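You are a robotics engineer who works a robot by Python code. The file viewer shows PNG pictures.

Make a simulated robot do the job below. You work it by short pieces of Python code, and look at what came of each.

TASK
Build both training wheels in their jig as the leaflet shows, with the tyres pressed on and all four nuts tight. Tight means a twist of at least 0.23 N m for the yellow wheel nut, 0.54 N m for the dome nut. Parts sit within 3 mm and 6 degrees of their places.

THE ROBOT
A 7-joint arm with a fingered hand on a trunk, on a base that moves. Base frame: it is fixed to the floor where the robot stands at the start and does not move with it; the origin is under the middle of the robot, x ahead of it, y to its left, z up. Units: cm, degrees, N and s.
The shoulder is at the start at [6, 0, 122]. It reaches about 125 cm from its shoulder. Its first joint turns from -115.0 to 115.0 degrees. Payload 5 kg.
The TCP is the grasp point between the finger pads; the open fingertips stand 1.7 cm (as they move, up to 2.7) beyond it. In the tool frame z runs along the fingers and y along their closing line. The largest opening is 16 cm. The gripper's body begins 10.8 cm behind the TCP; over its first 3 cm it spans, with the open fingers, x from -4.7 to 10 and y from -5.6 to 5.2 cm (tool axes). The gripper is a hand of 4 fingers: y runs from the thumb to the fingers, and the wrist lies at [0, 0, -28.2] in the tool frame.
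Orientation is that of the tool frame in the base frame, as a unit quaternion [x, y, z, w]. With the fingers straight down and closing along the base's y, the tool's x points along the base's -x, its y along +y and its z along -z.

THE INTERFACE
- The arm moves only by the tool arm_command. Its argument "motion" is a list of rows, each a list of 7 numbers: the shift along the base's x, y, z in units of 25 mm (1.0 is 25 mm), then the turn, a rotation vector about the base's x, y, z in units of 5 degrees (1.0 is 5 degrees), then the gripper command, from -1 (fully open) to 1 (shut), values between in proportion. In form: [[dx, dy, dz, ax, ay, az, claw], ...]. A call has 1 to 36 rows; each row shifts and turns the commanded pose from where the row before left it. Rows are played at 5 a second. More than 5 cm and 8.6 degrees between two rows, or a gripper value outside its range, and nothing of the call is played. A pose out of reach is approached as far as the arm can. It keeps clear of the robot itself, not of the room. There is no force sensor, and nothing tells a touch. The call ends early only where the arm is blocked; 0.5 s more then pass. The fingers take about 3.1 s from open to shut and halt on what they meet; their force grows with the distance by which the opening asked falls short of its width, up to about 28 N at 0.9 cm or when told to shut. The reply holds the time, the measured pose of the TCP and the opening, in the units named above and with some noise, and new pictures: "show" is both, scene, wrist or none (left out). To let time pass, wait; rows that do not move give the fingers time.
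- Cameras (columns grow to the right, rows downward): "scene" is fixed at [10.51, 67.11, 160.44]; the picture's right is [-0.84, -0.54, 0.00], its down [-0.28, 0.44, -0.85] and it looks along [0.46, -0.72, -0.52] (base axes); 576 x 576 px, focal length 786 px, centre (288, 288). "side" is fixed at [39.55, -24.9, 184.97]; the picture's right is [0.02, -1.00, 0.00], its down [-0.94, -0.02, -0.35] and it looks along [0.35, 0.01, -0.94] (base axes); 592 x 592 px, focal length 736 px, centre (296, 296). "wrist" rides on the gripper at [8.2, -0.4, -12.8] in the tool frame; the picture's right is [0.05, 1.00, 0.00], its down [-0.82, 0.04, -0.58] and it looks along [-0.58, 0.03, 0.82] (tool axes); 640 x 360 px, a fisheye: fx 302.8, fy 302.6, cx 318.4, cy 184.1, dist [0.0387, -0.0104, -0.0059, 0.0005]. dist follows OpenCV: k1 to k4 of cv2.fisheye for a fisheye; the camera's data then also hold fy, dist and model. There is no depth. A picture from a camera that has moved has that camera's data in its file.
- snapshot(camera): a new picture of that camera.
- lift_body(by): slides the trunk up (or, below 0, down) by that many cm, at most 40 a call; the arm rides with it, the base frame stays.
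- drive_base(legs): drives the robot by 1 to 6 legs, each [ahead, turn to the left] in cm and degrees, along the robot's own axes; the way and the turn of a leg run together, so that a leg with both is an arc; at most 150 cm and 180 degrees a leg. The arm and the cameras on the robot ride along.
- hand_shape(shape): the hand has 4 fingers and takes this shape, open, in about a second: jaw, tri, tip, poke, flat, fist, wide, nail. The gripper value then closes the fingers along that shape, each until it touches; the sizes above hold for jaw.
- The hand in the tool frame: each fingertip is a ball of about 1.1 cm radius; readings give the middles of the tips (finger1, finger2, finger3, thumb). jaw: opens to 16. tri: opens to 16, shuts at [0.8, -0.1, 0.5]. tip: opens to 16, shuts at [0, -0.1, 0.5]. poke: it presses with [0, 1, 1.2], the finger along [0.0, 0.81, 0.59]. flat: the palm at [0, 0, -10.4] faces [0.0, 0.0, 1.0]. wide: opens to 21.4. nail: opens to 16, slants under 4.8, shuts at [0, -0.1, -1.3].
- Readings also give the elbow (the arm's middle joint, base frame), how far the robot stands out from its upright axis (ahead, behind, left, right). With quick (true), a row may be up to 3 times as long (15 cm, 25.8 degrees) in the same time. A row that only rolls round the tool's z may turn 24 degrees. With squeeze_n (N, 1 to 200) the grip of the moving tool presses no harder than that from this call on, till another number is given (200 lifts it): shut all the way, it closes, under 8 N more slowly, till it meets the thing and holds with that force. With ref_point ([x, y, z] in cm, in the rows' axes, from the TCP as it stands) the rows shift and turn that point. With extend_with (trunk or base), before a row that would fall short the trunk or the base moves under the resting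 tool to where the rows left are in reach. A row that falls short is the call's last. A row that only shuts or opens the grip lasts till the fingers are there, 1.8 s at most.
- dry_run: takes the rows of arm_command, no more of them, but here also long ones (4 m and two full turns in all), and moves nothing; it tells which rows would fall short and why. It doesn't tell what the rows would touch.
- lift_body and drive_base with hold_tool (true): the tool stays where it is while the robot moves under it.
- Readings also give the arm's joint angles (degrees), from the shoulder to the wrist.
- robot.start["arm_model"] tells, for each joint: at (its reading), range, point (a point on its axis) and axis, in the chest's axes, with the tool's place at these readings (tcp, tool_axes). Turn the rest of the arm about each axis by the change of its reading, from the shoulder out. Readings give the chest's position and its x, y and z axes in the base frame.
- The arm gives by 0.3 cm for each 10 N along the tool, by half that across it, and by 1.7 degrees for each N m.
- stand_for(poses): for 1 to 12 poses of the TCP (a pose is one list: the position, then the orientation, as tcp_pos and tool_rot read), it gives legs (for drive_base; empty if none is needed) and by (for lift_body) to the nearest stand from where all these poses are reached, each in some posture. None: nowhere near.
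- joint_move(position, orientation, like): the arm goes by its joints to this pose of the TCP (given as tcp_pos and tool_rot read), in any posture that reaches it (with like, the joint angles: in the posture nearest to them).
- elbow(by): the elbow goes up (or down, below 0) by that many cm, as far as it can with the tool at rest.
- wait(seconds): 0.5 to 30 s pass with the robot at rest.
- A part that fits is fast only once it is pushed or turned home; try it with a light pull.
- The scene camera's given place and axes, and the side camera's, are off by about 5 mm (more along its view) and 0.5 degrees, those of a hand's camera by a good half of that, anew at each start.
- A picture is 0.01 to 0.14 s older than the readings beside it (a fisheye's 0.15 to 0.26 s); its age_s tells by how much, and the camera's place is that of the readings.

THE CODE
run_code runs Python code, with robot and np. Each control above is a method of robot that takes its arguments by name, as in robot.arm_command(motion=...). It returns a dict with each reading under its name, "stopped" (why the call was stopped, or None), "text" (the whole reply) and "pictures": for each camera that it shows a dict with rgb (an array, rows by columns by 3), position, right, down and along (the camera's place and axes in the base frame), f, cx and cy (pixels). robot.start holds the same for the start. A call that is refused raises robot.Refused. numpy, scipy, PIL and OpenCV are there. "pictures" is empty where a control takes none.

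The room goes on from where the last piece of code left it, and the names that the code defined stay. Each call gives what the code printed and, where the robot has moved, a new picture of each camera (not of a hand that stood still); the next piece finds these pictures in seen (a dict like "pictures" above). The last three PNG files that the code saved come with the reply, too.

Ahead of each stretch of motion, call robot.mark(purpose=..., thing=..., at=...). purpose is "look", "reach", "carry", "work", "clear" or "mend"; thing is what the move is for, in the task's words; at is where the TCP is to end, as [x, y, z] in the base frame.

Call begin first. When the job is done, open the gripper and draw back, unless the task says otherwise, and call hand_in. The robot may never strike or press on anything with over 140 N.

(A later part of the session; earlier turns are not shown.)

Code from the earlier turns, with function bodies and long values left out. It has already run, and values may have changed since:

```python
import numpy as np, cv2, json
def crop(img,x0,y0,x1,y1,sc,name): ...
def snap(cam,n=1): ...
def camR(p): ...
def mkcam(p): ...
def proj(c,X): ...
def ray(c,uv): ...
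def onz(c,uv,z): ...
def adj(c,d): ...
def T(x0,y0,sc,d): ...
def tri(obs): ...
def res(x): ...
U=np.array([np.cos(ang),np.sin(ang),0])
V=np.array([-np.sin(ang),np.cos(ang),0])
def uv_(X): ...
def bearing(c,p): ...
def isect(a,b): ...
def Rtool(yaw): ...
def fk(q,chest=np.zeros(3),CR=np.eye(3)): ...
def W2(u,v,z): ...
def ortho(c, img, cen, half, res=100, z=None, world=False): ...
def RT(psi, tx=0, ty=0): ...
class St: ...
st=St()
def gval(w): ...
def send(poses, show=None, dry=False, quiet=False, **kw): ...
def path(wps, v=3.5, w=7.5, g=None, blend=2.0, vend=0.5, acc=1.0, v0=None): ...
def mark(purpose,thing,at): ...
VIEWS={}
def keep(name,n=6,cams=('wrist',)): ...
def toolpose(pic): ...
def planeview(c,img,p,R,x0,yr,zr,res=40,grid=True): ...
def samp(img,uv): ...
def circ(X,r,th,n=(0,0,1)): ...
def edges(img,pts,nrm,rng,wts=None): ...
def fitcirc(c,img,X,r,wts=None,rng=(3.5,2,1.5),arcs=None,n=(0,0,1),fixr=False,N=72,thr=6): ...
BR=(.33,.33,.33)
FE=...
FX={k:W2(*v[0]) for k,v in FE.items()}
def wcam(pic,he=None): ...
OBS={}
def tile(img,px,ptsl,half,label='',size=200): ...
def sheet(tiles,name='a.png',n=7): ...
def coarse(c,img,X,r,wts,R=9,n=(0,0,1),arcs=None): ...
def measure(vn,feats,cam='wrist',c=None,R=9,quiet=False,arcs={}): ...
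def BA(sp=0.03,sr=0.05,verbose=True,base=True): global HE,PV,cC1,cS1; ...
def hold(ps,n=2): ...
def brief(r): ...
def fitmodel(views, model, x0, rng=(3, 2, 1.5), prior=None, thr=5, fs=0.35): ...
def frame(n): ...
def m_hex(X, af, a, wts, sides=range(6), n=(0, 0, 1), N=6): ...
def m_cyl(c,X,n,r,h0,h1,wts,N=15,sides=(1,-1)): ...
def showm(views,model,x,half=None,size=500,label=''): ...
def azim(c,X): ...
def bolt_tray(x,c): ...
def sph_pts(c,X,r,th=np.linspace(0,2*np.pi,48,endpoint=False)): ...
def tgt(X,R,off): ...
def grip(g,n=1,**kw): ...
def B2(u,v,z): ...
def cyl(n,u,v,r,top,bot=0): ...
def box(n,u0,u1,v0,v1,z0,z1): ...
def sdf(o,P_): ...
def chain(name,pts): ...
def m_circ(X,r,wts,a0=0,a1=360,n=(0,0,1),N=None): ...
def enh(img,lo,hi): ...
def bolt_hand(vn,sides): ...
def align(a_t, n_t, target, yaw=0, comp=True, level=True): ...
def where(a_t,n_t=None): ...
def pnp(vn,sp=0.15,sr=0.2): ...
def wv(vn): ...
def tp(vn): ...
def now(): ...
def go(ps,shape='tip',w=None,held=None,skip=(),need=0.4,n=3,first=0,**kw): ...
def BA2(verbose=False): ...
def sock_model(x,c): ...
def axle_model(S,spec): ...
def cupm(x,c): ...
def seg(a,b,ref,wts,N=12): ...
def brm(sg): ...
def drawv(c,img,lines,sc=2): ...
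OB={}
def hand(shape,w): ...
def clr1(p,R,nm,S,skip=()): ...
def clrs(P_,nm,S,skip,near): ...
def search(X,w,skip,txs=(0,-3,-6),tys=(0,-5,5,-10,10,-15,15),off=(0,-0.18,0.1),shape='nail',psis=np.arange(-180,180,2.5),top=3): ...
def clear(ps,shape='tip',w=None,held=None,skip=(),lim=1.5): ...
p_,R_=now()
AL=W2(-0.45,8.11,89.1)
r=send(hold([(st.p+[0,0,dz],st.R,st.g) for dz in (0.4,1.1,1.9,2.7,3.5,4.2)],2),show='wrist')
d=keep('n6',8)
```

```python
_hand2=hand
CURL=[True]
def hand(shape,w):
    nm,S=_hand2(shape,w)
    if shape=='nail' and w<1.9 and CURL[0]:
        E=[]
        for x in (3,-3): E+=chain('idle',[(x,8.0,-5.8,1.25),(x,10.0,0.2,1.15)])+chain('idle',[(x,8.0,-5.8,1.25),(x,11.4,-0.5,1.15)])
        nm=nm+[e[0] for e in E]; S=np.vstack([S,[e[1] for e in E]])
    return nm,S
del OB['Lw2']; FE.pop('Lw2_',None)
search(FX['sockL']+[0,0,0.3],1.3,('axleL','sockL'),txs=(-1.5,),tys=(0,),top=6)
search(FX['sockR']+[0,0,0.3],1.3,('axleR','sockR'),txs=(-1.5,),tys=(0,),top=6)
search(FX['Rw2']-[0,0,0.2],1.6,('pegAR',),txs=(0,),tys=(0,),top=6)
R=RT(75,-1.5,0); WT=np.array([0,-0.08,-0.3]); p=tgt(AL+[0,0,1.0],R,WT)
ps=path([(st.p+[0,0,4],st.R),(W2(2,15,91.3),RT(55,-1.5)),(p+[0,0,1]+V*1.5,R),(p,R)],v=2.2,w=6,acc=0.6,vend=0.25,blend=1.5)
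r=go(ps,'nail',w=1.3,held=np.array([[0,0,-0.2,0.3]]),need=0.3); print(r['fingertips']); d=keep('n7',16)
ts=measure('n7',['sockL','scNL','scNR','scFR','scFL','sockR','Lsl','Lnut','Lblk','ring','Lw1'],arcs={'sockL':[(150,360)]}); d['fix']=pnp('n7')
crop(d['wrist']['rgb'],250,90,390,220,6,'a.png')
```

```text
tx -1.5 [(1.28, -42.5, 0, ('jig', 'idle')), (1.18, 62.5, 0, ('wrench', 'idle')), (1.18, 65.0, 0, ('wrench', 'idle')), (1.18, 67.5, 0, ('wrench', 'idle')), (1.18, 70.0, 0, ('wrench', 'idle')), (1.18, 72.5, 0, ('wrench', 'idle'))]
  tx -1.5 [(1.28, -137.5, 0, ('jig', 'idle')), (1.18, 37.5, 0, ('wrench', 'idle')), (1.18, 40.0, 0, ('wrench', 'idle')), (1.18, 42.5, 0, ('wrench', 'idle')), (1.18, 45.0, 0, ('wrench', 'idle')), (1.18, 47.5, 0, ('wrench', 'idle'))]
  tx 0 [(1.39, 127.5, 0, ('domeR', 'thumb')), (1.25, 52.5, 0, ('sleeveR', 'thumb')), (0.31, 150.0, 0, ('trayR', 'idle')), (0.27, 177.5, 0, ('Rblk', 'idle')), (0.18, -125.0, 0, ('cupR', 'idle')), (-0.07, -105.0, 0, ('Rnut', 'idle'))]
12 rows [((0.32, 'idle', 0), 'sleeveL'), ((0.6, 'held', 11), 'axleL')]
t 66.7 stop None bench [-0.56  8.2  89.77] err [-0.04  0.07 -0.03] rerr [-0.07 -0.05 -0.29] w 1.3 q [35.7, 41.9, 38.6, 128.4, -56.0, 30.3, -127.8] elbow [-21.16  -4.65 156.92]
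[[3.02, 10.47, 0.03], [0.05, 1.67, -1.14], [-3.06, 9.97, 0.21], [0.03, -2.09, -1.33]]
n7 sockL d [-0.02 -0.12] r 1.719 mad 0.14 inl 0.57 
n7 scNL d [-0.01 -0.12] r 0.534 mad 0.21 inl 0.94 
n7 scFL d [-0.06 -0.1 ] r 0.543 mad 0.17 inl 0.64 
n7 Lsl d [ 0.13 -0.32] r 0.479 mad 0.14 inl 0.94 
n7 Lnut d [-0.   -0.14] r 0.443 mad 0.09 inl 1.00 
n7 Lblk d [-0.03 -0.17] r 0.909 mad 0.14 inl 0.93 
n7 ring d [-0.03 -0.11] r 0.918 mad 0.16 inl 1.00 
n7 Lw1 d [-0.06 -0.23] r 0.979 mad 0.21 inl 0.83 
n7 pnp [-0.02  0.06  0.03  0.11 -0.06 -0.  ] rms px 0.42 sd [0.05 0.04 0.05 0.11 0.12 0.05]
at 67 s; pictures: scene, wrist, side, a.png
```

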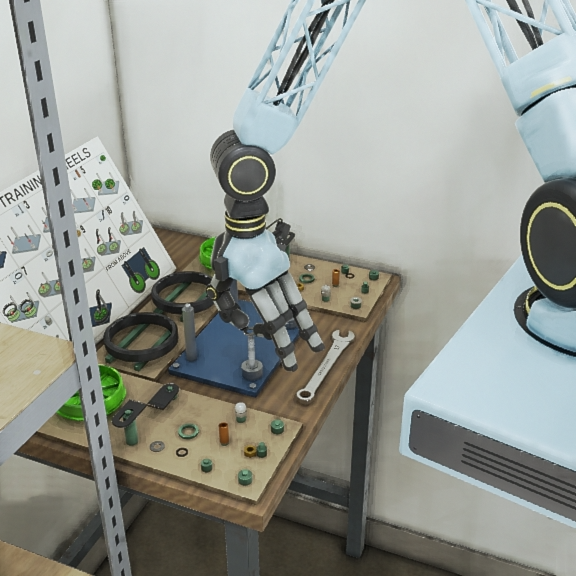

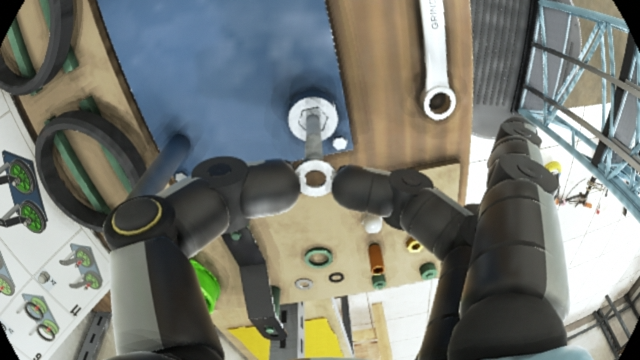

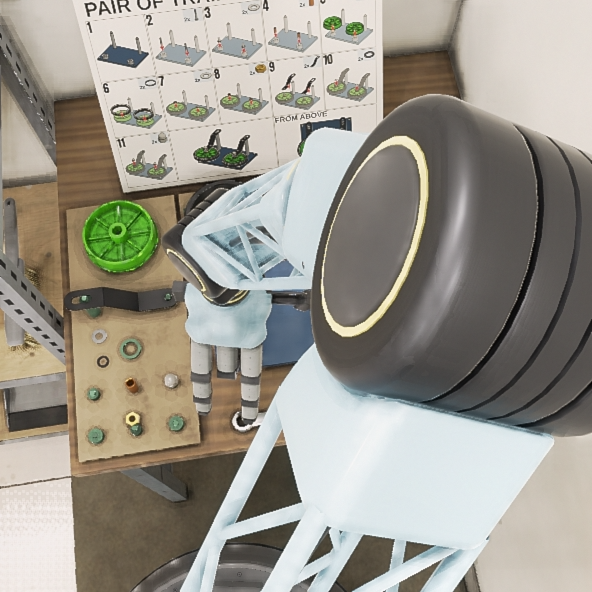

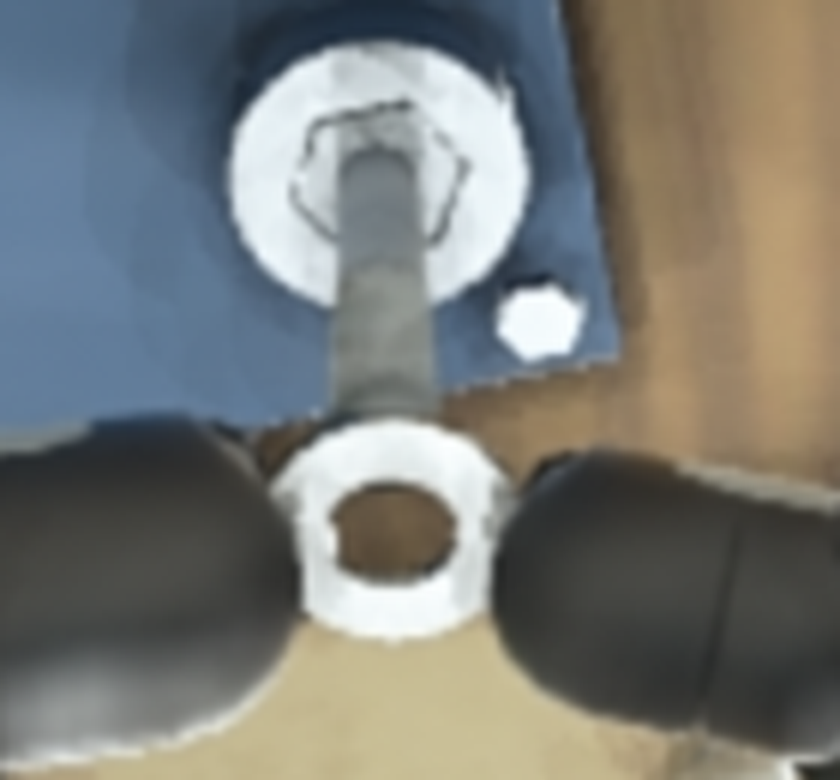

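```python
OBS.pop(('n7','wrist','Lsl')); d['fix']=pnp('n7')
def ring_hand(vn,ro,ri,th,wo,wi,outer=50,inner=True):
    p,R=tp(vn)
    def m(x,c):
        C=p+R.apply(x[:3]); n=R.apply([np.tan(np.radians(x[3])),np.tan(np.radians(x[4])),-1]); n/=np.linalg.norm(n); az=azim(c,C); Bt=C-n*th
        o=[m_circ(Bt,ro+x[5],wo,az-outer,az+outer,n,N=18),m_circ(C,ro+x[5],wo,az+180-outer+10,az+180+outer-10,n,N=14)]
        if inner: o+=[m_circ(C,ri-x[5],wi,az-75,az+75,n,N=16),m_circ(Bt,ri-x[5],wi,az+105,az+255,n,N=16)]
        return o
    return m
m=ring_hand('n7',1.08,0.53,0.2,(-0.1,-0.3,-0.6),BR)
xw=fitmodel([wv('n7')],m,[0,-0.08,-0.33,0,0,0],prior=[.5,.5,.08,6,3,.05])
def shank(S,h0,h1,z):
    def m(x,c):
        Tp=W2(x[0],x[1],z); n=Tp-S; n/=np.linalg.norm(n); return [m_cyl(c,S,n,0.485,h0,h1,None,14)]
    return m
vs=[wv('n7'),wv('n1')]
def mm(x,c): return shank(FX['sockL'],3.0,5.0,89.1)(x,c)
xa=fitmodel(vs,mm,[-0.45,8.11],prior=[.2,.2])
sheet(showm([wv('n7')],m,xw,size=450)+showm(vs,mm,xa,size=450),'a.png')
nt=lambda a,b:(lambda n:n/np.linalg.norm(n))(np.array([np.tan(np.radians(a)),np.tan(np.radians(b)),-1]))
where(xw[:3],nt(xw[3],xw[4])); print('true-cmd',now()[0]-st.p)
```

```text
n7 pnp [-0.02  0.07  0.01  0.1  -0.07 -0.01] rms px 0.13 sd [0.05 0.03 0.05 0.1  0.11 0.05]
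fit n 63 mad 0.18 inl 0.98 x [-0.076, -0.074, -0.355, 1.981, 0.048, -0.054] sd [0.068, 0.008, 0.103, 1.162, 1.106, 0.004]
fit n 53 mad 0.26 inl 0.85 x [-0.464, 8.104] sd [0.01, 0.029]
part at [-0.45  8.34 90.16] lean u,v deg [ 0.76 -2.3 ]
true-cmd [-0.04  0.16  0.  ]
at 67 s; pictures: a.png
```

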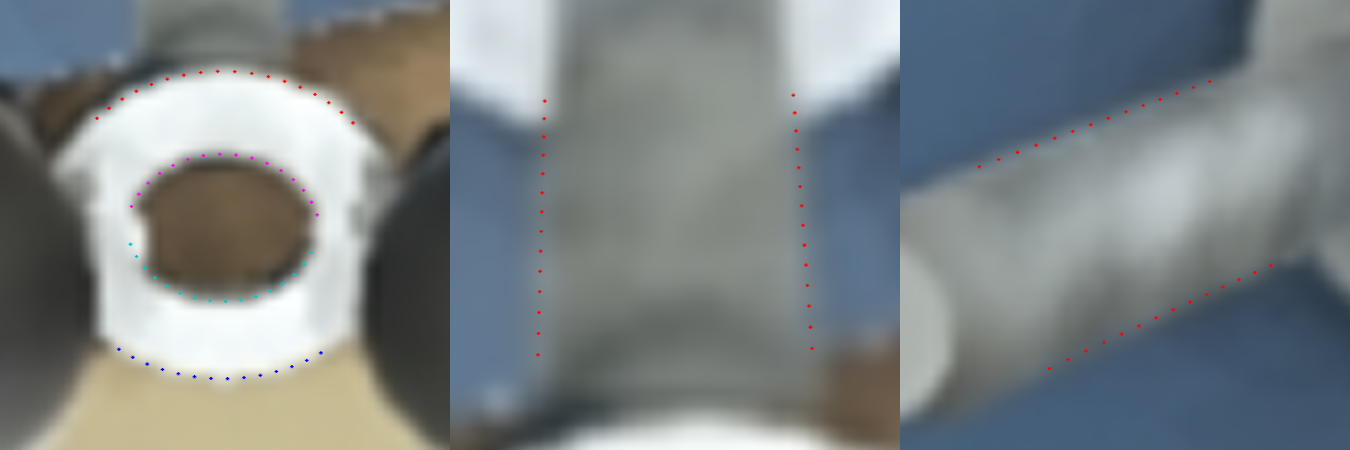

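```python
a_t=np.array([-0.05,-0.074,-0.32]); n_t=nt(1,0); AL=W2(-0.46,8.11,89.1)
pc,Rc=align(a_t,n_t,AL+[0,0,0.3],level=False)
r=send(hold([(pc+[0,0,0.35],Rc,1.0),(pc,Rc,1.0)],3),show='wrist'); d=keep('n8',12)
measure('n8',['sockL','scNL','scFL','Lnut','Lblk','ring'],arcs={'sockL':[(150,360)]},quiet=True); d['fix']=pnp('n8'); where(a_t,n_t)
c,img=wv('n8'); sheet([tile(img,(315,170),[],30,'',600),tile(img,(315,170),[proj(c,circ(AL,0.41,np.linspace(0,6.28,40)))],30,'',600)],'a.png')
```

```text
t 67.8 stop None bench [-0.58  8.1  88.98] err [-0.07  0.17 -0.1 ] rerr [-0.04 -0.12 -0.23] w 1.3 q [35.2, 42.5, 37.7, 128.2, -56.9, 29.8, -127.2] elbow [-20.72  -4.56 156.57]
n8 pnp [-0.01  0.03  0.08  0.08  0.06 -0.02] rms px 0.06 sd [0.06 0.03 0.06 0.11 0.15 0.07]
part at [-0.5   8.18 89.39] lean u,v deg [ 1.11 -1.39]
at 68 s; pictures: scene, wrist, side, a.png
```

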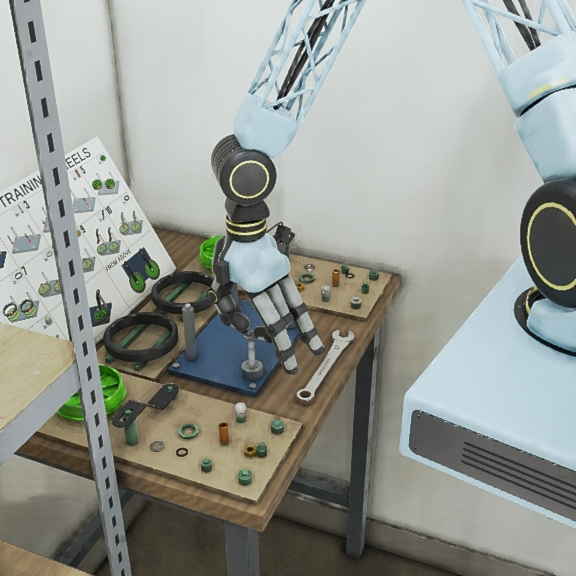

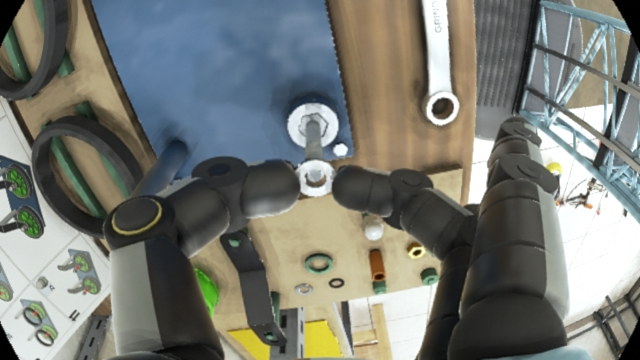

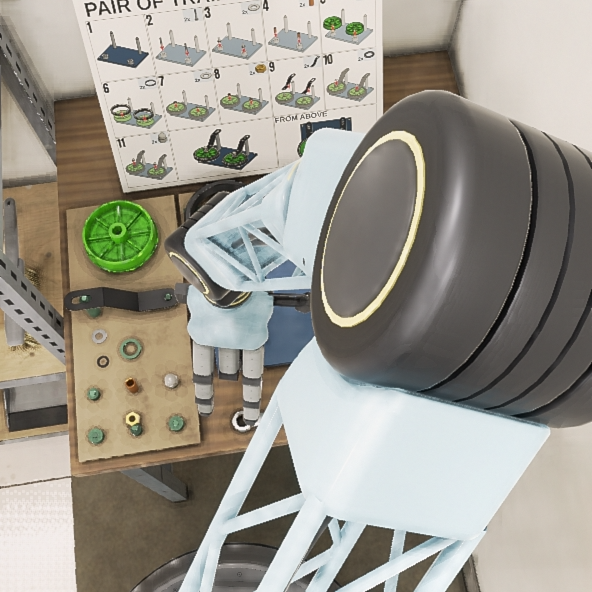

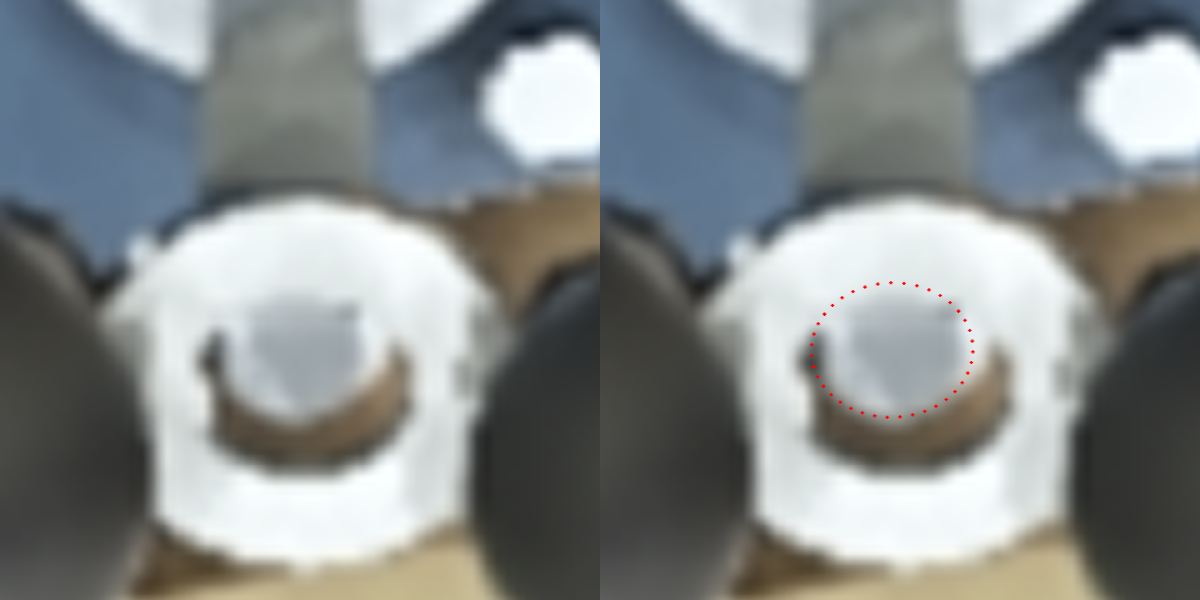

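```python
pc,Rc=align(a_t,n_t,AL+[0,0,0.2],level=False)
r=send(hold([(pc+[0,0,-dz],Rc,1.0) for dz in (0,0.2,0.45,0.75,1.1)],2),show='wrist'); d=keep('n9',8)
measure('n9',['sockL','scNL','Lnut','Lblk','ring'],arcs={'sockL':[(150,360)]},quiet=True); d['fix']=pnp('n9'); where(a_t,n_t)
c,img=wv('n9'); sheet([tile(img,(315,170),[],35,'',600)],'a.png')
```

```text
t 69.3 stop None bench [-0.42  7.79 87.89] err [ 0.09 -0.05 -0.  ] rerr [-0.04 -0.17 -0.3 ] w 1.3 q [34.3, 43.6, 36.2, 127.8, -58.3, 28.8, -126.3] elbow [-19.95  -4.53 155.98]
n9 pnp [-0.06  0.08 -0.    0.06  0.11  0.  ] rms px 0.04 sd [0.05 0.03 0.06 0.1  0.15 0.06]
part at [-0.39  7.92 88.21] lean u,v deg [ 1.12 -1.37]
at 69 s; pictures: scene, wrist, side, a.png
```

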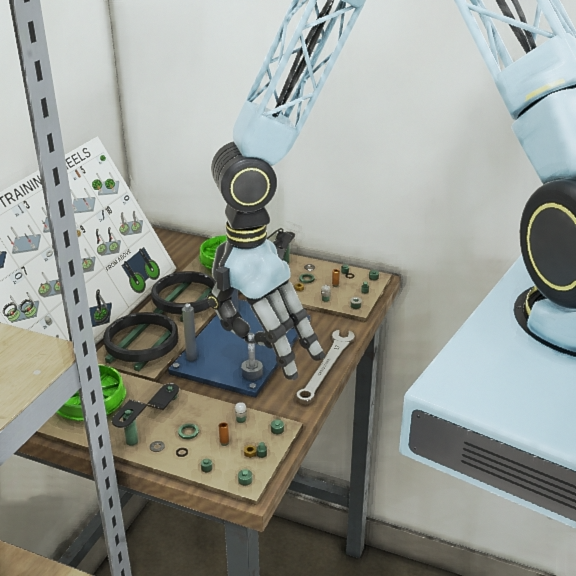

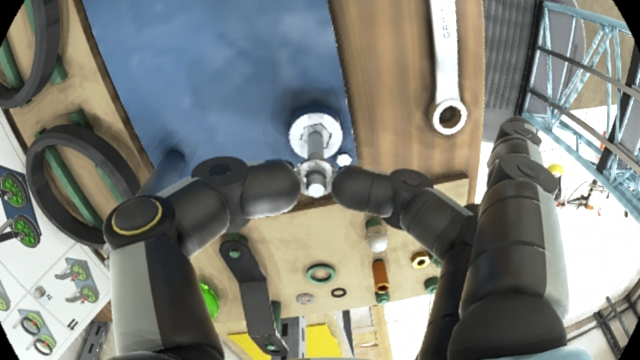

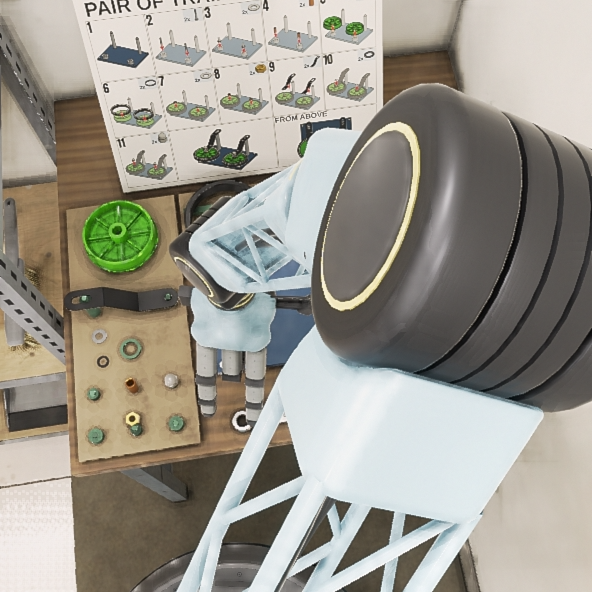

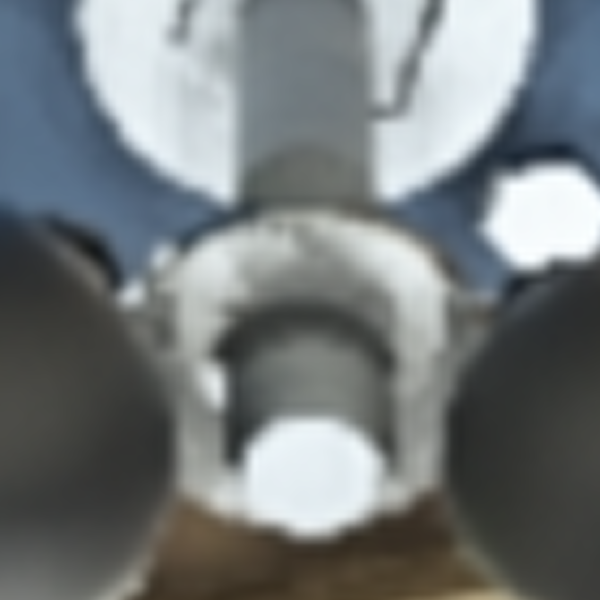

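```python
p1=st.p+V*0.13-U*0.05
ps=path([(p1+[0,0,-0.5],st.R),(p1+[0,0,-4.6],st.R)],v=1.0,acc=0.4,vend=0.25,blend=0)
r=go(ps,'nail',w=1.3,skip=('axleL','sockL'),n=1)
mark('clear','washer (left)',st.p+[0,0,7])
r=grip(gval(2.8),2); d=keep('n10',8); print(r['fingertips'])
crop(d['wrist']['rgb'],240,120,400,260,5,'a.png')
```

```text
7 rows [((0.9, 'idle', 6), 'wrench')]
t 71.1 stop None bench [-0.42  8.21 83.28] err [ 0.09  0.24 -0.01] rerr [-0.02 -0.03  0.26] w 1.29 q [29.5, 47.7, 30.4, 126.9, -64.3, 24.7, -121.1] elbow [-16.34  -4.27 152.77]
t 72.7 stop None bench [-0.43  8.22 83.28] err [ 0.08  0.25 -0.01] rerr [-0.03 -0.03  0.25] w 2.76 q [29.5, 47.6, 30.4, 126.9, -64.3, 24.7, -121.1] elbow [-16.44  -4.27 152.64]
[[3.01, 12.49, -1.49], [0.01, 2.49, -1.11], [-3.08, 12.39, -1.42], [0.03, -2.74, -1.45]]
at 73 s; pictures: scene, wrist, side, a.png
```

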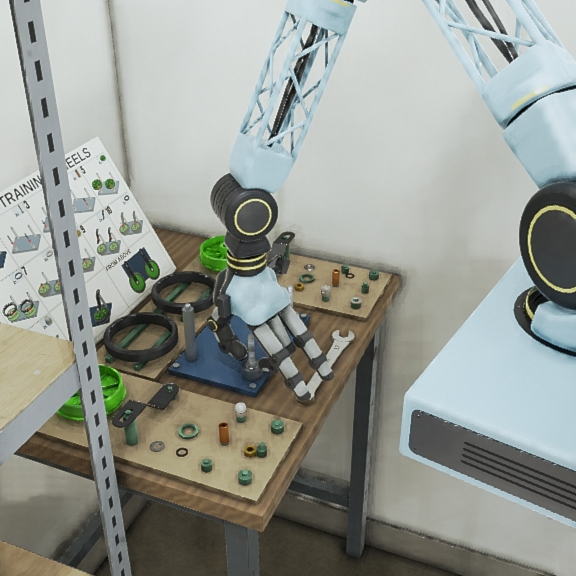

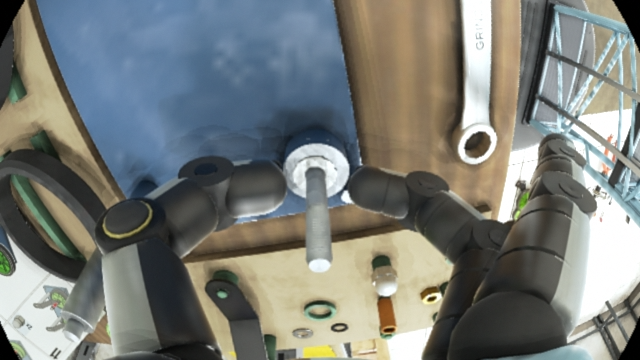

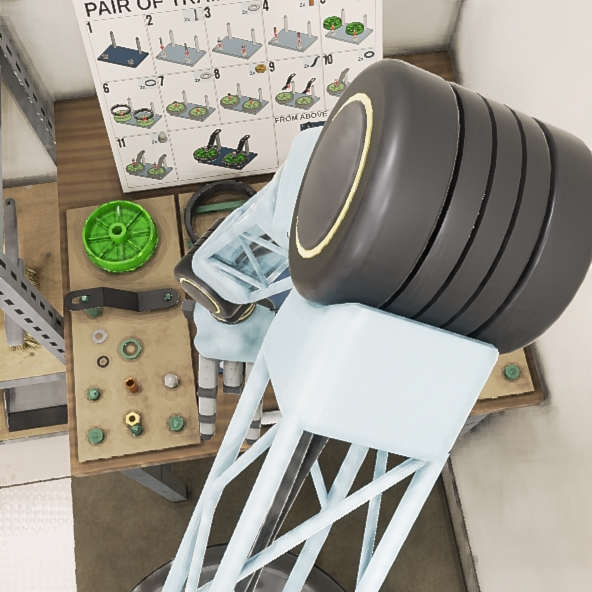

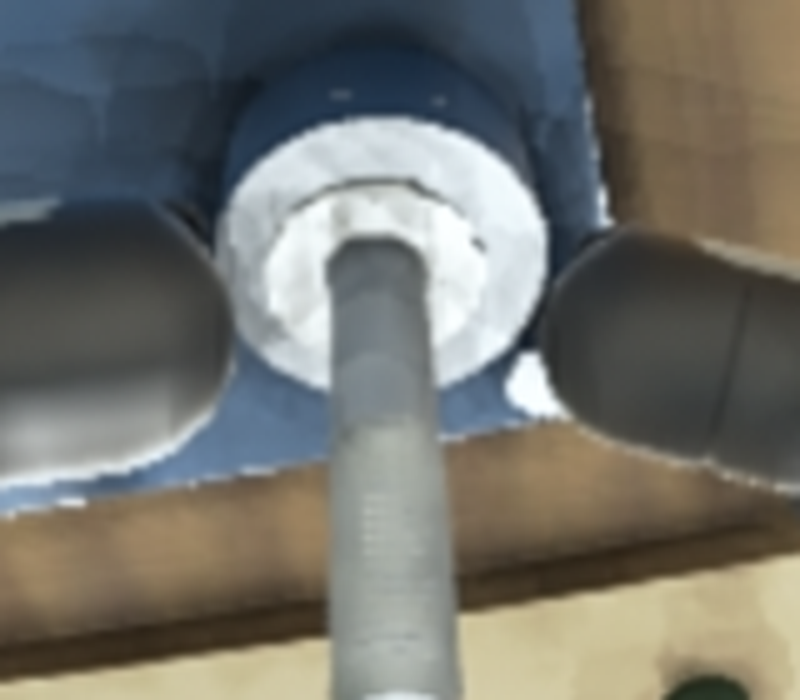

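```python
R=RT(52.5,0.8,0); X=FX['Rw2'].copy(); p=tgt(X+[0,0,0.9],R,[-0.02,-0.12,-0.4])
ps=path([(st.p+[0,0,7.6],st.R),(W2(-6,-4,92),RT(62)),(p+[0,0,5]+V*1.5,R),(p,R)],v=4,acc=0.9,vend=0.25,blend=1.6,g=gval(2.8))
mark('reach','washer (right)',p-[0,0,0.9])
r=go(ps,'nail',skip=('pegAR',),need=0.3); print(r['fingertips']); d=keep('r1',12)
ts=measure('r1',['Rw2','Rnut','Rsl','Rblk','Rw1','scNR','sockR','ring','scFR'],arcs={'sockR':[(120,300)]}); d['fix']=pnp('r1'); p_,R_=now(); print('true-cmd',p_-st.p,'washer in tool',R_.inv().apply(FX['Rw2']-p_))
crop(d['wrist']['rgb'],240,110,400,230,5,'a.png')
```

```text
14 rows [((0.56, 'f2', 0), 'sockL'), ((0.79, 'f2', 2), 'axleL'), ((1.12, 'thumb', 13), 'sleeveR'), ((1.42, 'thumb', 13), 'domeR')]
t 76.2 stop None bench [ -9.61 -18.3   82.93] err [-0.03  0.02  0.08] rerr [ 0.02 -0.13  0.21] w 2.77 q [56.2, 48.1, 25.9, 121.4, -57.5, 22.4, -136.5] elbow [-30.63 -15.61 152.22]
[[2.97, 12.48, -1.52], [0.01, 2.49, -1.11], [-3.01, 12.54, -1.5], [0.03, -2.74, -1.45]]
r1 Rw2 d [0.14 0.09] r 1.111 mad 0.16 inl 0.97 
r1 Rnut d [-0.39  0.27] r 1.353 mad 0.33 inl 0.18 BAD
r1 Rsl d [0.11 0.01] r 0.505 mad 0.17 inl 0.86 
r1 Rblk d [0.15 0.05] r 0.927 mad 0.24 inl 0.96 
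r1 Rw1 d [0.08 0.05] r 1.061 mad 0.31 inl 0.64 BAD
r1 scNR d [0.1  0.07] r 0.534 mad 0.16 inl 0.93 
r1 sockR d [0.09 0.01] r 1.703 mad 0.13 inl 0.44 
r1 ring d [ 0.94 -4.14] r 1.652 mad 0.28 inl 0.14 BAD
r1 pnp [-0.14 -0.09 -0.06  0.09 -0.15 -0.02] rms px 0.38 sd [0.06 0.04 0.05 0.12 0.23 0.08]
true-cmd [-0.14 -0.05  0.05] washer in tool [-0.13 -0.21  0.55]
at 76 s; pictures: scene, wrist, side, a.png
```

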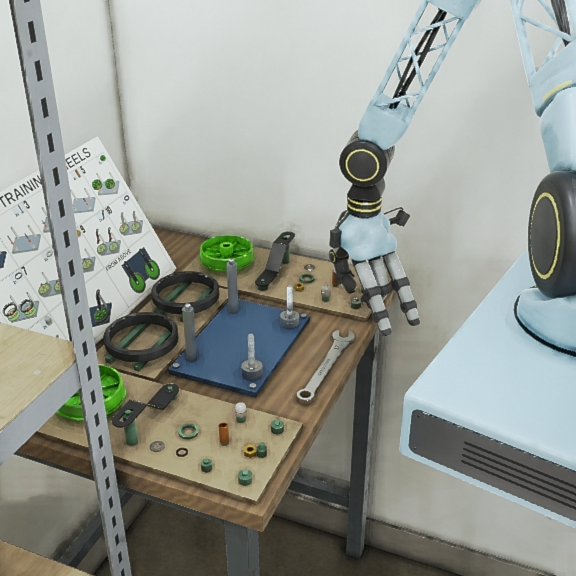

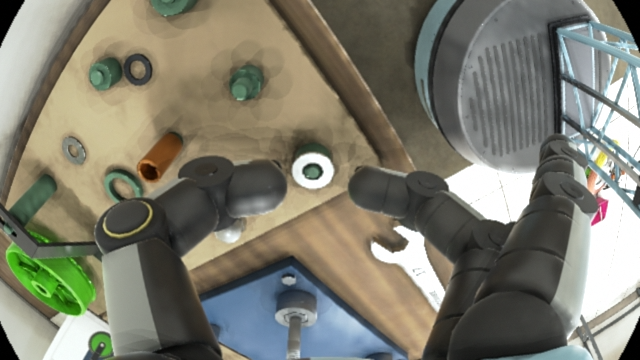

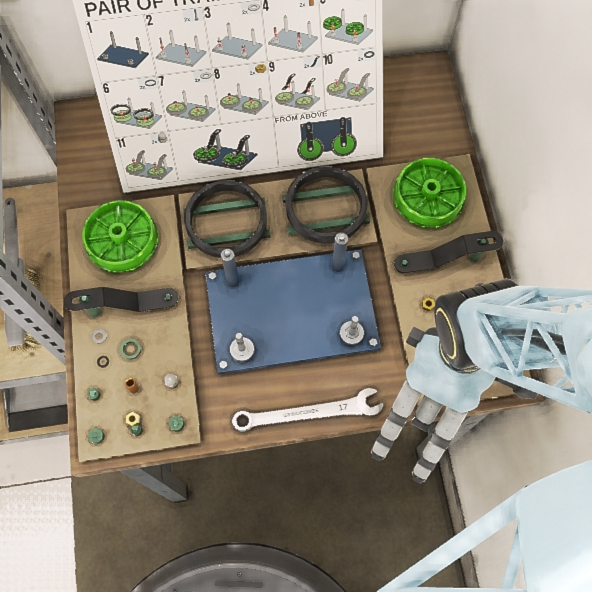

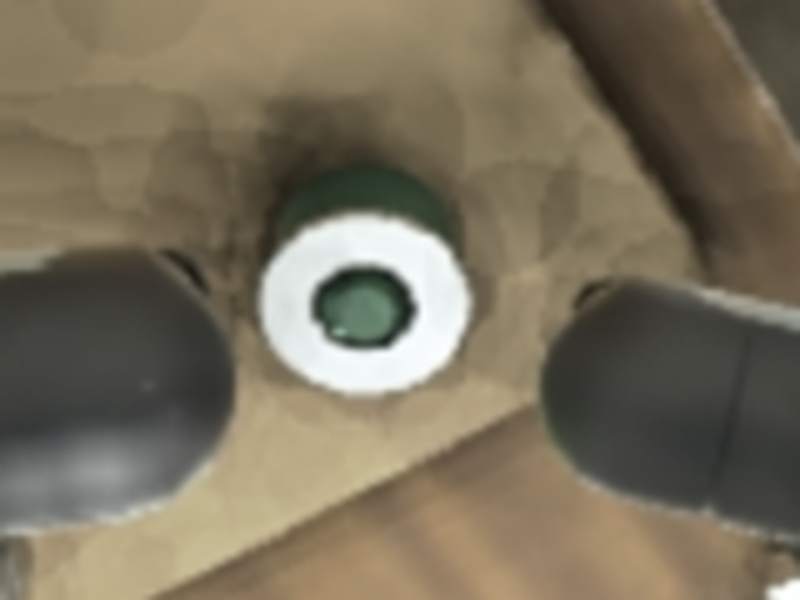

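```python
for k_ in [k for k in OBS if k[0] in('n3','n4','n8','n9','b6')]: del OBS[k_]
OBS.pop(('r1','wrist','sockR'),None)
BA(0.07,0.1,verbose=False,base=False)
for vn in PV: VIEWS[vn]['fix']=PV[vn]
for f in FX: print(f,uv_(FX[f]),end='; ')
p_,R_=now(); print('\ntrue-cmd',p_-st.p,'washer in tool',R_.inv().apply(FX['Rw2']-p_))
p4,R4=toolpose(VIEWS['n4']['wrist']); measure('n4',['Lw2','Lnut','scFL','Lw1'],quiet=True); VIEWS['n4']['fix']=pnp('n4'); p4,R4=tp('n4'); print('first washer in tool at grip',R4.inv().apply(FX['Lw2']-p4))
for k_ in [k for k in OBS if k[0]=='n4']: del OBS[k_]
```

```text
cost 26.8 n 107 HE [ 0.27 -0.03 -0.07 -0.2   0.04 -0.11] sd [0.05 0.05 0.25 0.07 0.09 0.1 ] base [0. 0. 0.]
sockR [-0.45 -7.87 83.17]; sockL [-0.44  8.13 83.17]; Rw2 [ -9.46 -18.36  82.42]; Rblk [ -4.92 -28.36  81.18]; Lblk [ 1.35 28.36 81.18]; Rw1 [  3.7  -28.5   81.23]; Lw1 [ 5.28 28.71 81.22]; Lw2 [ 3.84 19.59 81.22]; Rnut [  2.62 -20.09  81.87]; Lnut [-7.8  24.7  81.88]; scNR [ -1.95 -10.87  81.73]; scNL [-1.94 11.14 81.73]; scFR [ 12.06 -10.89  81.73]; scFL [12.06 11.13 81.73]; Rsl [ -3.46 -23.96  84.42]; Lsl [-3.45 24.26 84.42]; Rhub [ 20.07 -23.87  85.11]; Lhub [20.05 24.12 85.11]; ring [-10.33   9.46  81.34]; 
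true-cmd [-0.12 -0.03  0.06] washer in tool [-0.13 -0.2   0.49]
n4 pnp [ 0.04  0.    0.17  0.14  0.02 -0.09] rms px 0.06 sd [0.05 0.04 0.04 0.17 0.15 0.1 ]
first washer in tool at grip [-0.05 -0.09 -0.39]
at 76 s; pictures: none, as the robot has not moved
```

```python
ZT=81.02
p1=st.p+st.R.apply([-0.07,-0.05,0.86])
r=send(hold([(st.p+(p1-st.p)*f,st.R,gval(2.4)) for f in (0.5,0.85,1)],2),show='wrist'); d=keep('r2',8)
measure('r2',['Rw2','Rsl','Rblk','scNR'],quiet=True); d['fix']=pnp('r2'); p_,R_=now(); q=R_.inv().apply(FX['Rw2']-p_); print('true-cmd',p_-st.p,'washer in tool',q)
assert abs(q[0])<0.15 and abs(q[2]+0.38)<0.1
r=grip(1.0,2,squeeze_n=5); print(r['fingertips']); d=keep('r3',8)
crop(d['wrist']['rgb'],240,120,400,230,5,'a.png')
```

```text
t 77.7 stop None bench [ -9.43 -18.39  81.96] err [ 0.07 -0.08 -0.02] rerr [-0.05 -0.19  0.15] w 2.39 q [55.2, 49.0, 24.9, 121.0, -58.3, 21.6, -135.6] elbow [-29.74 -16.53 151.85]
r2 pnp [-0.12  0.09  0.02  0.04 -0.03  0.01] rms px 0.14 sd [0.04 0.03 0.03 0.1  0.16 0.08]
true-cmd [-0.04  0.02  0.01] washer in tool [ 0.02 -0.11 -0.43]
t 79.2 stop None bench [ -9.44 -18.4   81.94] err [ 0.06 -0.08 -0.04] rerr [-0.07 -0.2   0.15] w 1.31 q [55.2, 49.0, 24.8, 121.0, -58.3, 21.6, -135.5] elbow [-29.74 -16.53 151.85]
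[[3.01, 10.77, -0.28], [0.01, 1.57, -1.25], [-2.96, 11.26, -0.43], [-0.03, -2.07, -1.41]]
at 79 s; pictures: scene, wrist, side, a.png
```

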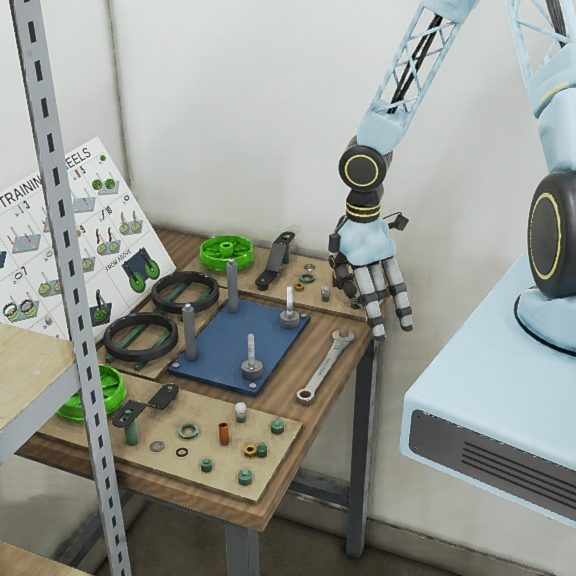

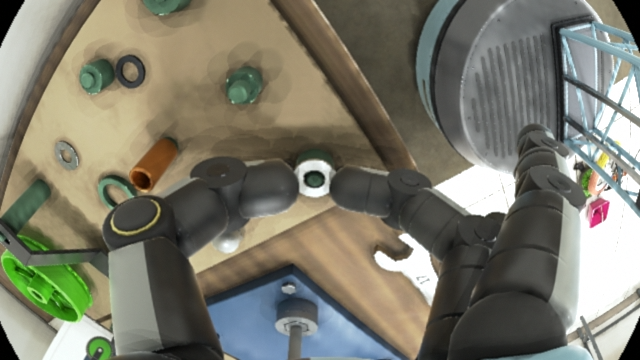

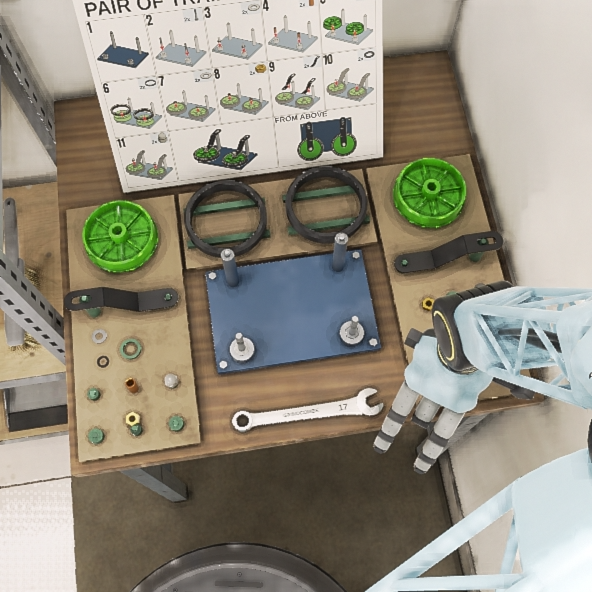

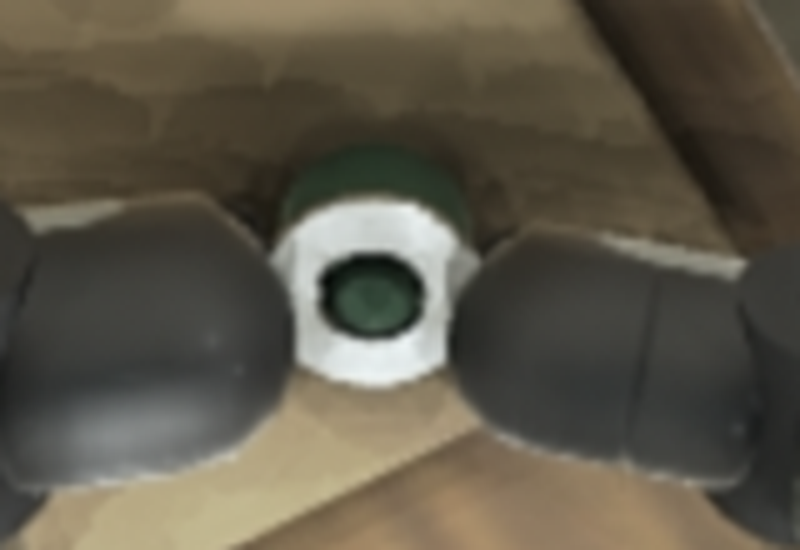

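```python
AR=W2(-0.45,-7.87,89.13); AL=W2(-0.43,8.12,89.13)
R=RT(50,0,0); a_t=np.array([0.0,-0.09,-0.4]); p=tgt(AR+[0,0,0.55],R,a_t)
mark('carry','washer (right)',AR-[0,0,5.8])
ps=[(st.p+[0,0,dz],st.R,1.0) for dz in (0.3,0.9,1.7)]
sp=st.p; st.p=ps[-1][0]
ps+=path([(sp+[0,0,5],st.R),(W2(-4.5,-12.5,90.8),R),(p+[0,0,1.3],R),(p,R)],v=2.2,acc=0.6,vend=0.2,blend=1.0,v0=0.8); st.p=sp
r=go(ps,'nail',w=1.3,held=np.array([[0,0,-0.3,0.15],[0.9,0,-0.3,0.15],[-0.9,0,-0.3,0.15]]),skip=('pegAR',),need=0.2); d=keep('r4',16)
ts=measure('r4',['sockR','scNR','scFR','Rnut','Rsl','Rw1','ring','scNL','sockL','Rhub'],arcs={'sockR':[(110,350)]}); d['fix']=pnp('r4')
m=ring_hand('r4',1.04,0.57,0.2,(-0.1,-0.3,-0.6),BR)
xw=fitmodel([wv('r4')],m,[0,-0.09,-0.4,0,0,0],prior=[.08,.5,.06,6,3,.05])
vs=[wv('r4'),wv('n1'),wv('l2')]
def mm(x,c): return shank(FX['sockR'],3.0,5.0,89.13)(x,c)
xa=fitmodel([vs[0],vs[2]],mm,[-0.45,-7.87],prior=[.1,.1]); where(xw[:3],nt(xw[3],xw[4])); print('true-cmd',now()[0]-st.p)
c,img=wv('r4'); sheet([tile(img,(315,165),[],35,'',600),tile(img,(315,165),[proj(c,circ(AR,0.41,np.linspace(0,6.28,40)))]+[proj(c,q[0]) for q in m(xw,c)+mm(xa,c)],35,'',600)],'a.png')
```

```text
14 rows [((0.33, 'held', 13), 'axleR'), ((1.08, 'idle', 0), 'table'), ((1.23, 'thumb', 0), 'sleeveR'), ((1.27, 'thumb', 0), 'domeR')]
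t 82.7 stop None bench [-0.38 -7.85 89.27] err [ 0.14 -0.02 -0.01] rerr [ 0.05 -0.08  0.08] w 1.3 q [47.2, 43.5, 33.8, 120.8, -49.3, 30.2, -127.0] elbow [-26.27 -10.24 155.57]
r4 sockR d [ 0.07 -0.18] r 1.724 mad 0.09 inl 0.67 
r4 scNR d [ 0.06 -0.17] r 0.522 mad 0.25 inl 0.97 
r4 scFR d [ 0.04 -0.18] r 0.522 mad 0.17 inl 0.96 
r4 Rnut d [ 0.06 -0.17] r 0.500 mad 0.06 inl 1.00 
r4 ring d [ 0.04 -0.21] r 0.926 mad 0.13 inl 0.49 BAD
r4 scNL d [ 1.1  -0.28] r 0.638 mad 0.31 inl 0.50 BAD
r4 sockL d [ 0.04 -0.19] r 1.740 mad 0.14 inl 0.58 
r4 Rhub d [-0.02 -0.15] r 0.679 mad 0.16 inl 0.85 
r4 pnp [-0.12  0.16  0.    0.01 -0.09 -0.01] rms px 0.09 sd [0.04 0.04 0.04 0.11 0.11 0.05]
fit n 62 mad 0.18 inl 0.87 x [-0.015, -0.136, -0.464, 4.004, -0.047, -0.022] sd [0.089, 0.01, 0.135, 1.453, 1.432, 0.005]
fit n 52 mad 0.25 inl 0.96 x [-0.464, -7.894] sd [0.009, 0.013]
part at [-0.34 -7.75 89.75] lean u,v deg [-2.71 -3.13]
true-cmd [0.04 0.14 0.  ]
at 83 s; pictures: scene, wrist, side, a.png
```

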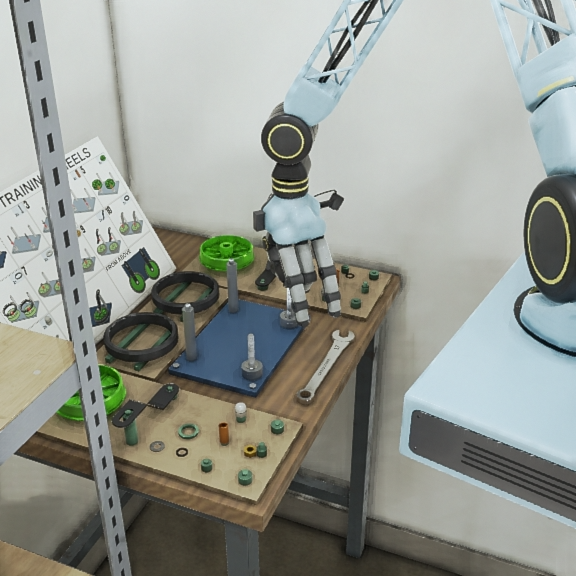

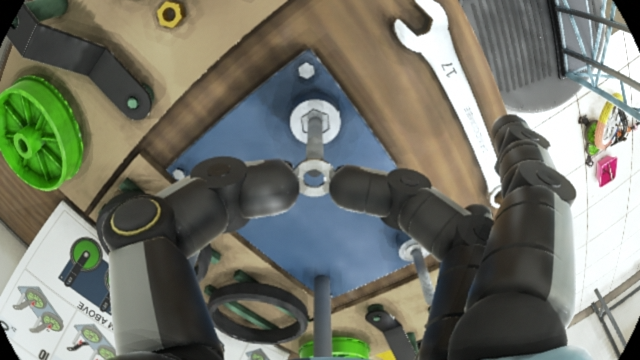

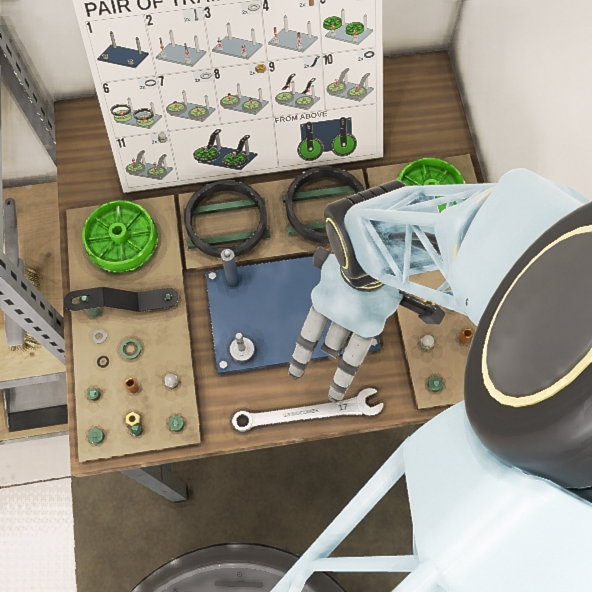

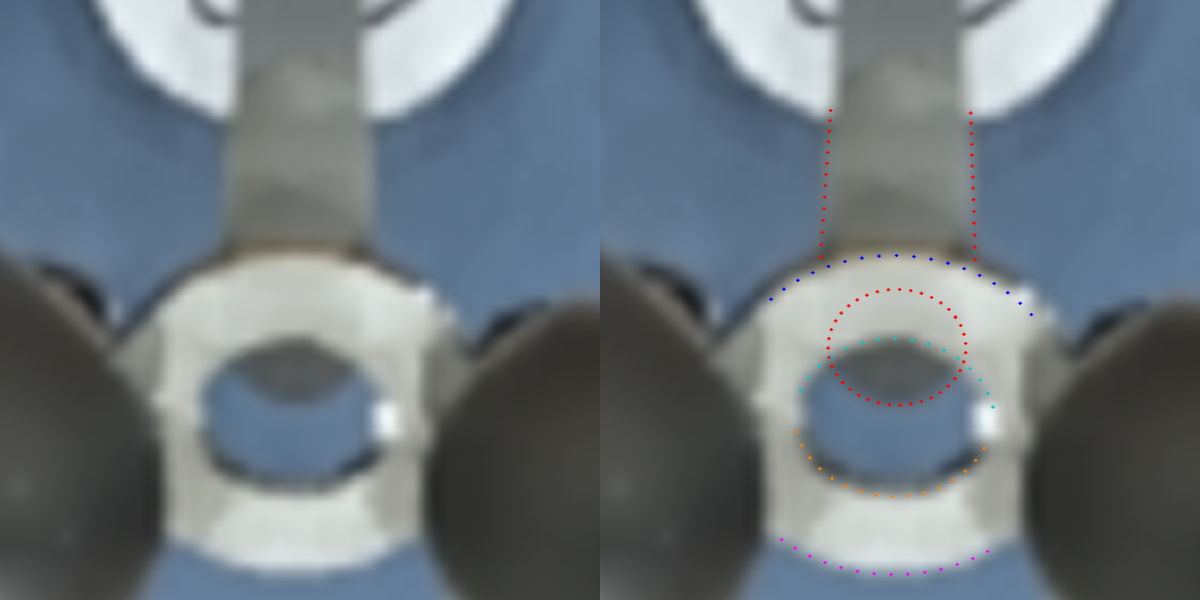

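```python
AR=W2(-0.46,-7.88,89.13)
def relook(vn,feats,arcs={},n=8):
    d=keep(vn,n); measure(vn,feats,arcs=arcs,quiet=True); d['fix']=pnp(vn); print('true-cmd',now()[0]-st.p); return d
def nudge(a_t,target,gain=0.75):
    p,R=now(); e=np.array(target)-(p+R.apply(a_t)); return st.p+e*[gain,gain,1]
a_t=np.array([0.02,-0.13,-0.43]); n_t=nt(0,0)
pc=nudge(a_t,AR+[0,0,0.28])
r=send(hold([(pc+[0,0,0.15],st.R,1.0),(pc,st.R,1.0)],3),show='wrist')
FR=['sockR','scNR','scFR','Rnut','sockL','Rhub']; AC={'sockR':[(110,350)]}
d=relook('r5',FR,AC); s=where(a_t,n_t); e=np.hypot(*(s-uv_(AR))[:2]); print(e)
c,img=wv('r5'); ts=[tile(img,(315,170),[],35,'',500)]
if e<0.08:
    pc=nudge(a_t,AR+[0,0,0.2],0.5)
    r=send(hold([(pc+[0,0,-dz],st.R,1.0) for dz in (0.1,0.3,0.6,1.0)],2),show='wrist'); d=relook('r6',FR,AC); where(a_t,n_t)
    c,img=wv('r6'); ts.append(tile(img,(315,170),[],35,'',500))
sheet(ts,'a.png')
```

```text
t 83.8 stop None bench [-0.67 -7.89 88.99] err [-0.08 -0.01  0.02] rerr [ 0.14 -0.09  0.25] w 1.3 q [47.3, 43.7, 33.5, 120.8, -49.6, 30.0, -127.0] elbow [-26.29 -10.71 155.64]
r5 pnp [ 0.02  0.04  0.06 -0.08 -0.07 -0.16] rms px 0.09 sd [0.04 0.04 0.04 0.11 0.11 0.05]
true-cmd [-0.03  0.    0.07]
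part at [-0.53 -7.98 89.48] lean u,v deg [-0.17 -0.04]
0.12259068566310104
at 84 s; pictures: scene, wrist, side, a.png
```

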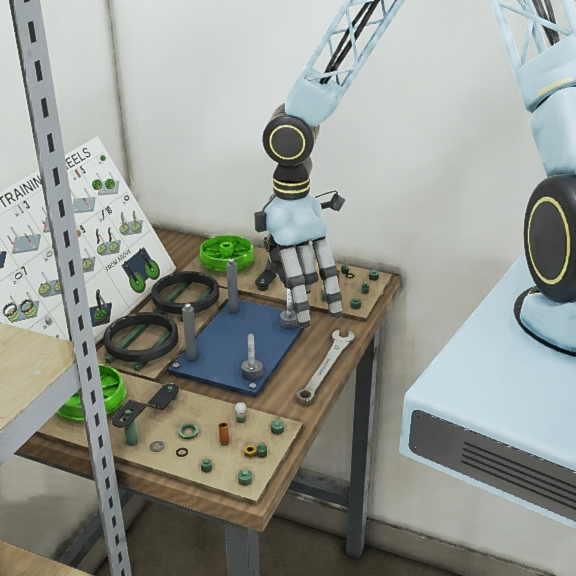

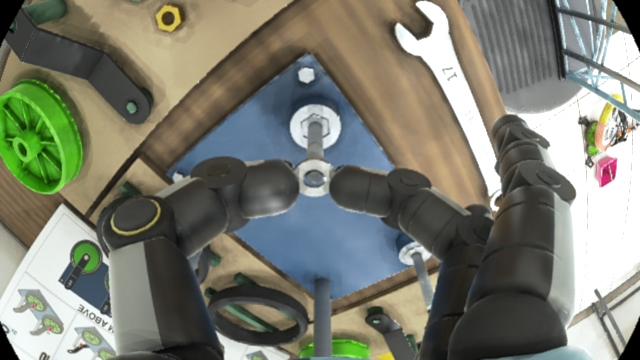

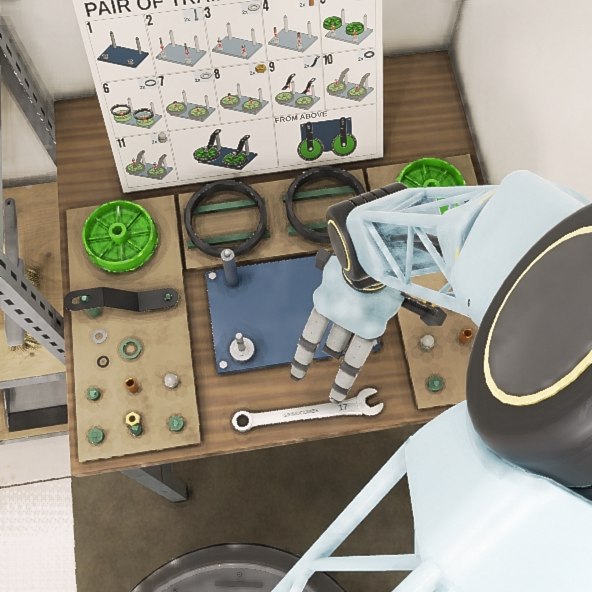

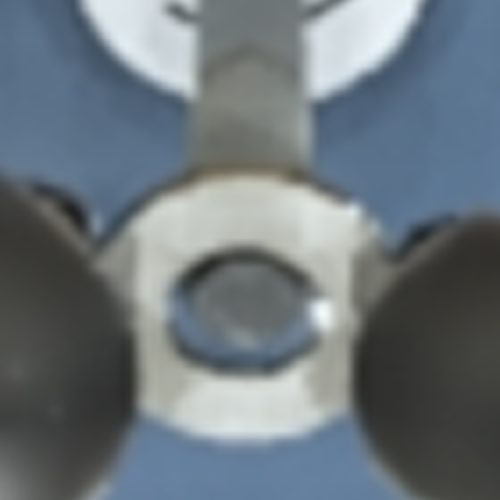

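```python
BIAS=np.array([0.01,0.04,0.02])
def aim(a_t,target,R=None): return np.array(target)-(R or st.R).apply(a_t)-BIAS
pc=aim(a_t,AR+[0,0,0.25]); print(pc-st.p)
r=send(hold([(pc+[0,0,-dz],st.R,1.0) for dz in (0,0.1,0.3,0.6,1.0)],2),show='wrist'); d=relook('r6',FR,AC); where(a_t,n_t)
c,img=wv('r6'); sheet([tile(img,(315,170),[],35,'',500)],'a.png')
```

```text
[ 0.01  0.07 -0.05]
t 85.4 stop None bench [-0.58 -7.74 87.91] err [-0.03  0.08 -0.02] rerr [ 0.14 -0.23  0.16] w 1.3 q [46.2, 44.5, 32.4, 120.8, -50.6, 29.0, -125.9] elbow [-25.66 -10.7  154.9 ]
r6 pnp [ 0.01  0.05  0.13 -0.03  0.   -0.05] rms px 0.37 sd [0.04 0.04 0.04 0.11 0.11 0.05]
true-cmd [-0.01  0.12  0.11]
part at [-0.47 -7.79 88.47] lean u,v deg [-0.24 -0.07]
at 85 s; pictures: scene, wrist, side, a.png
```

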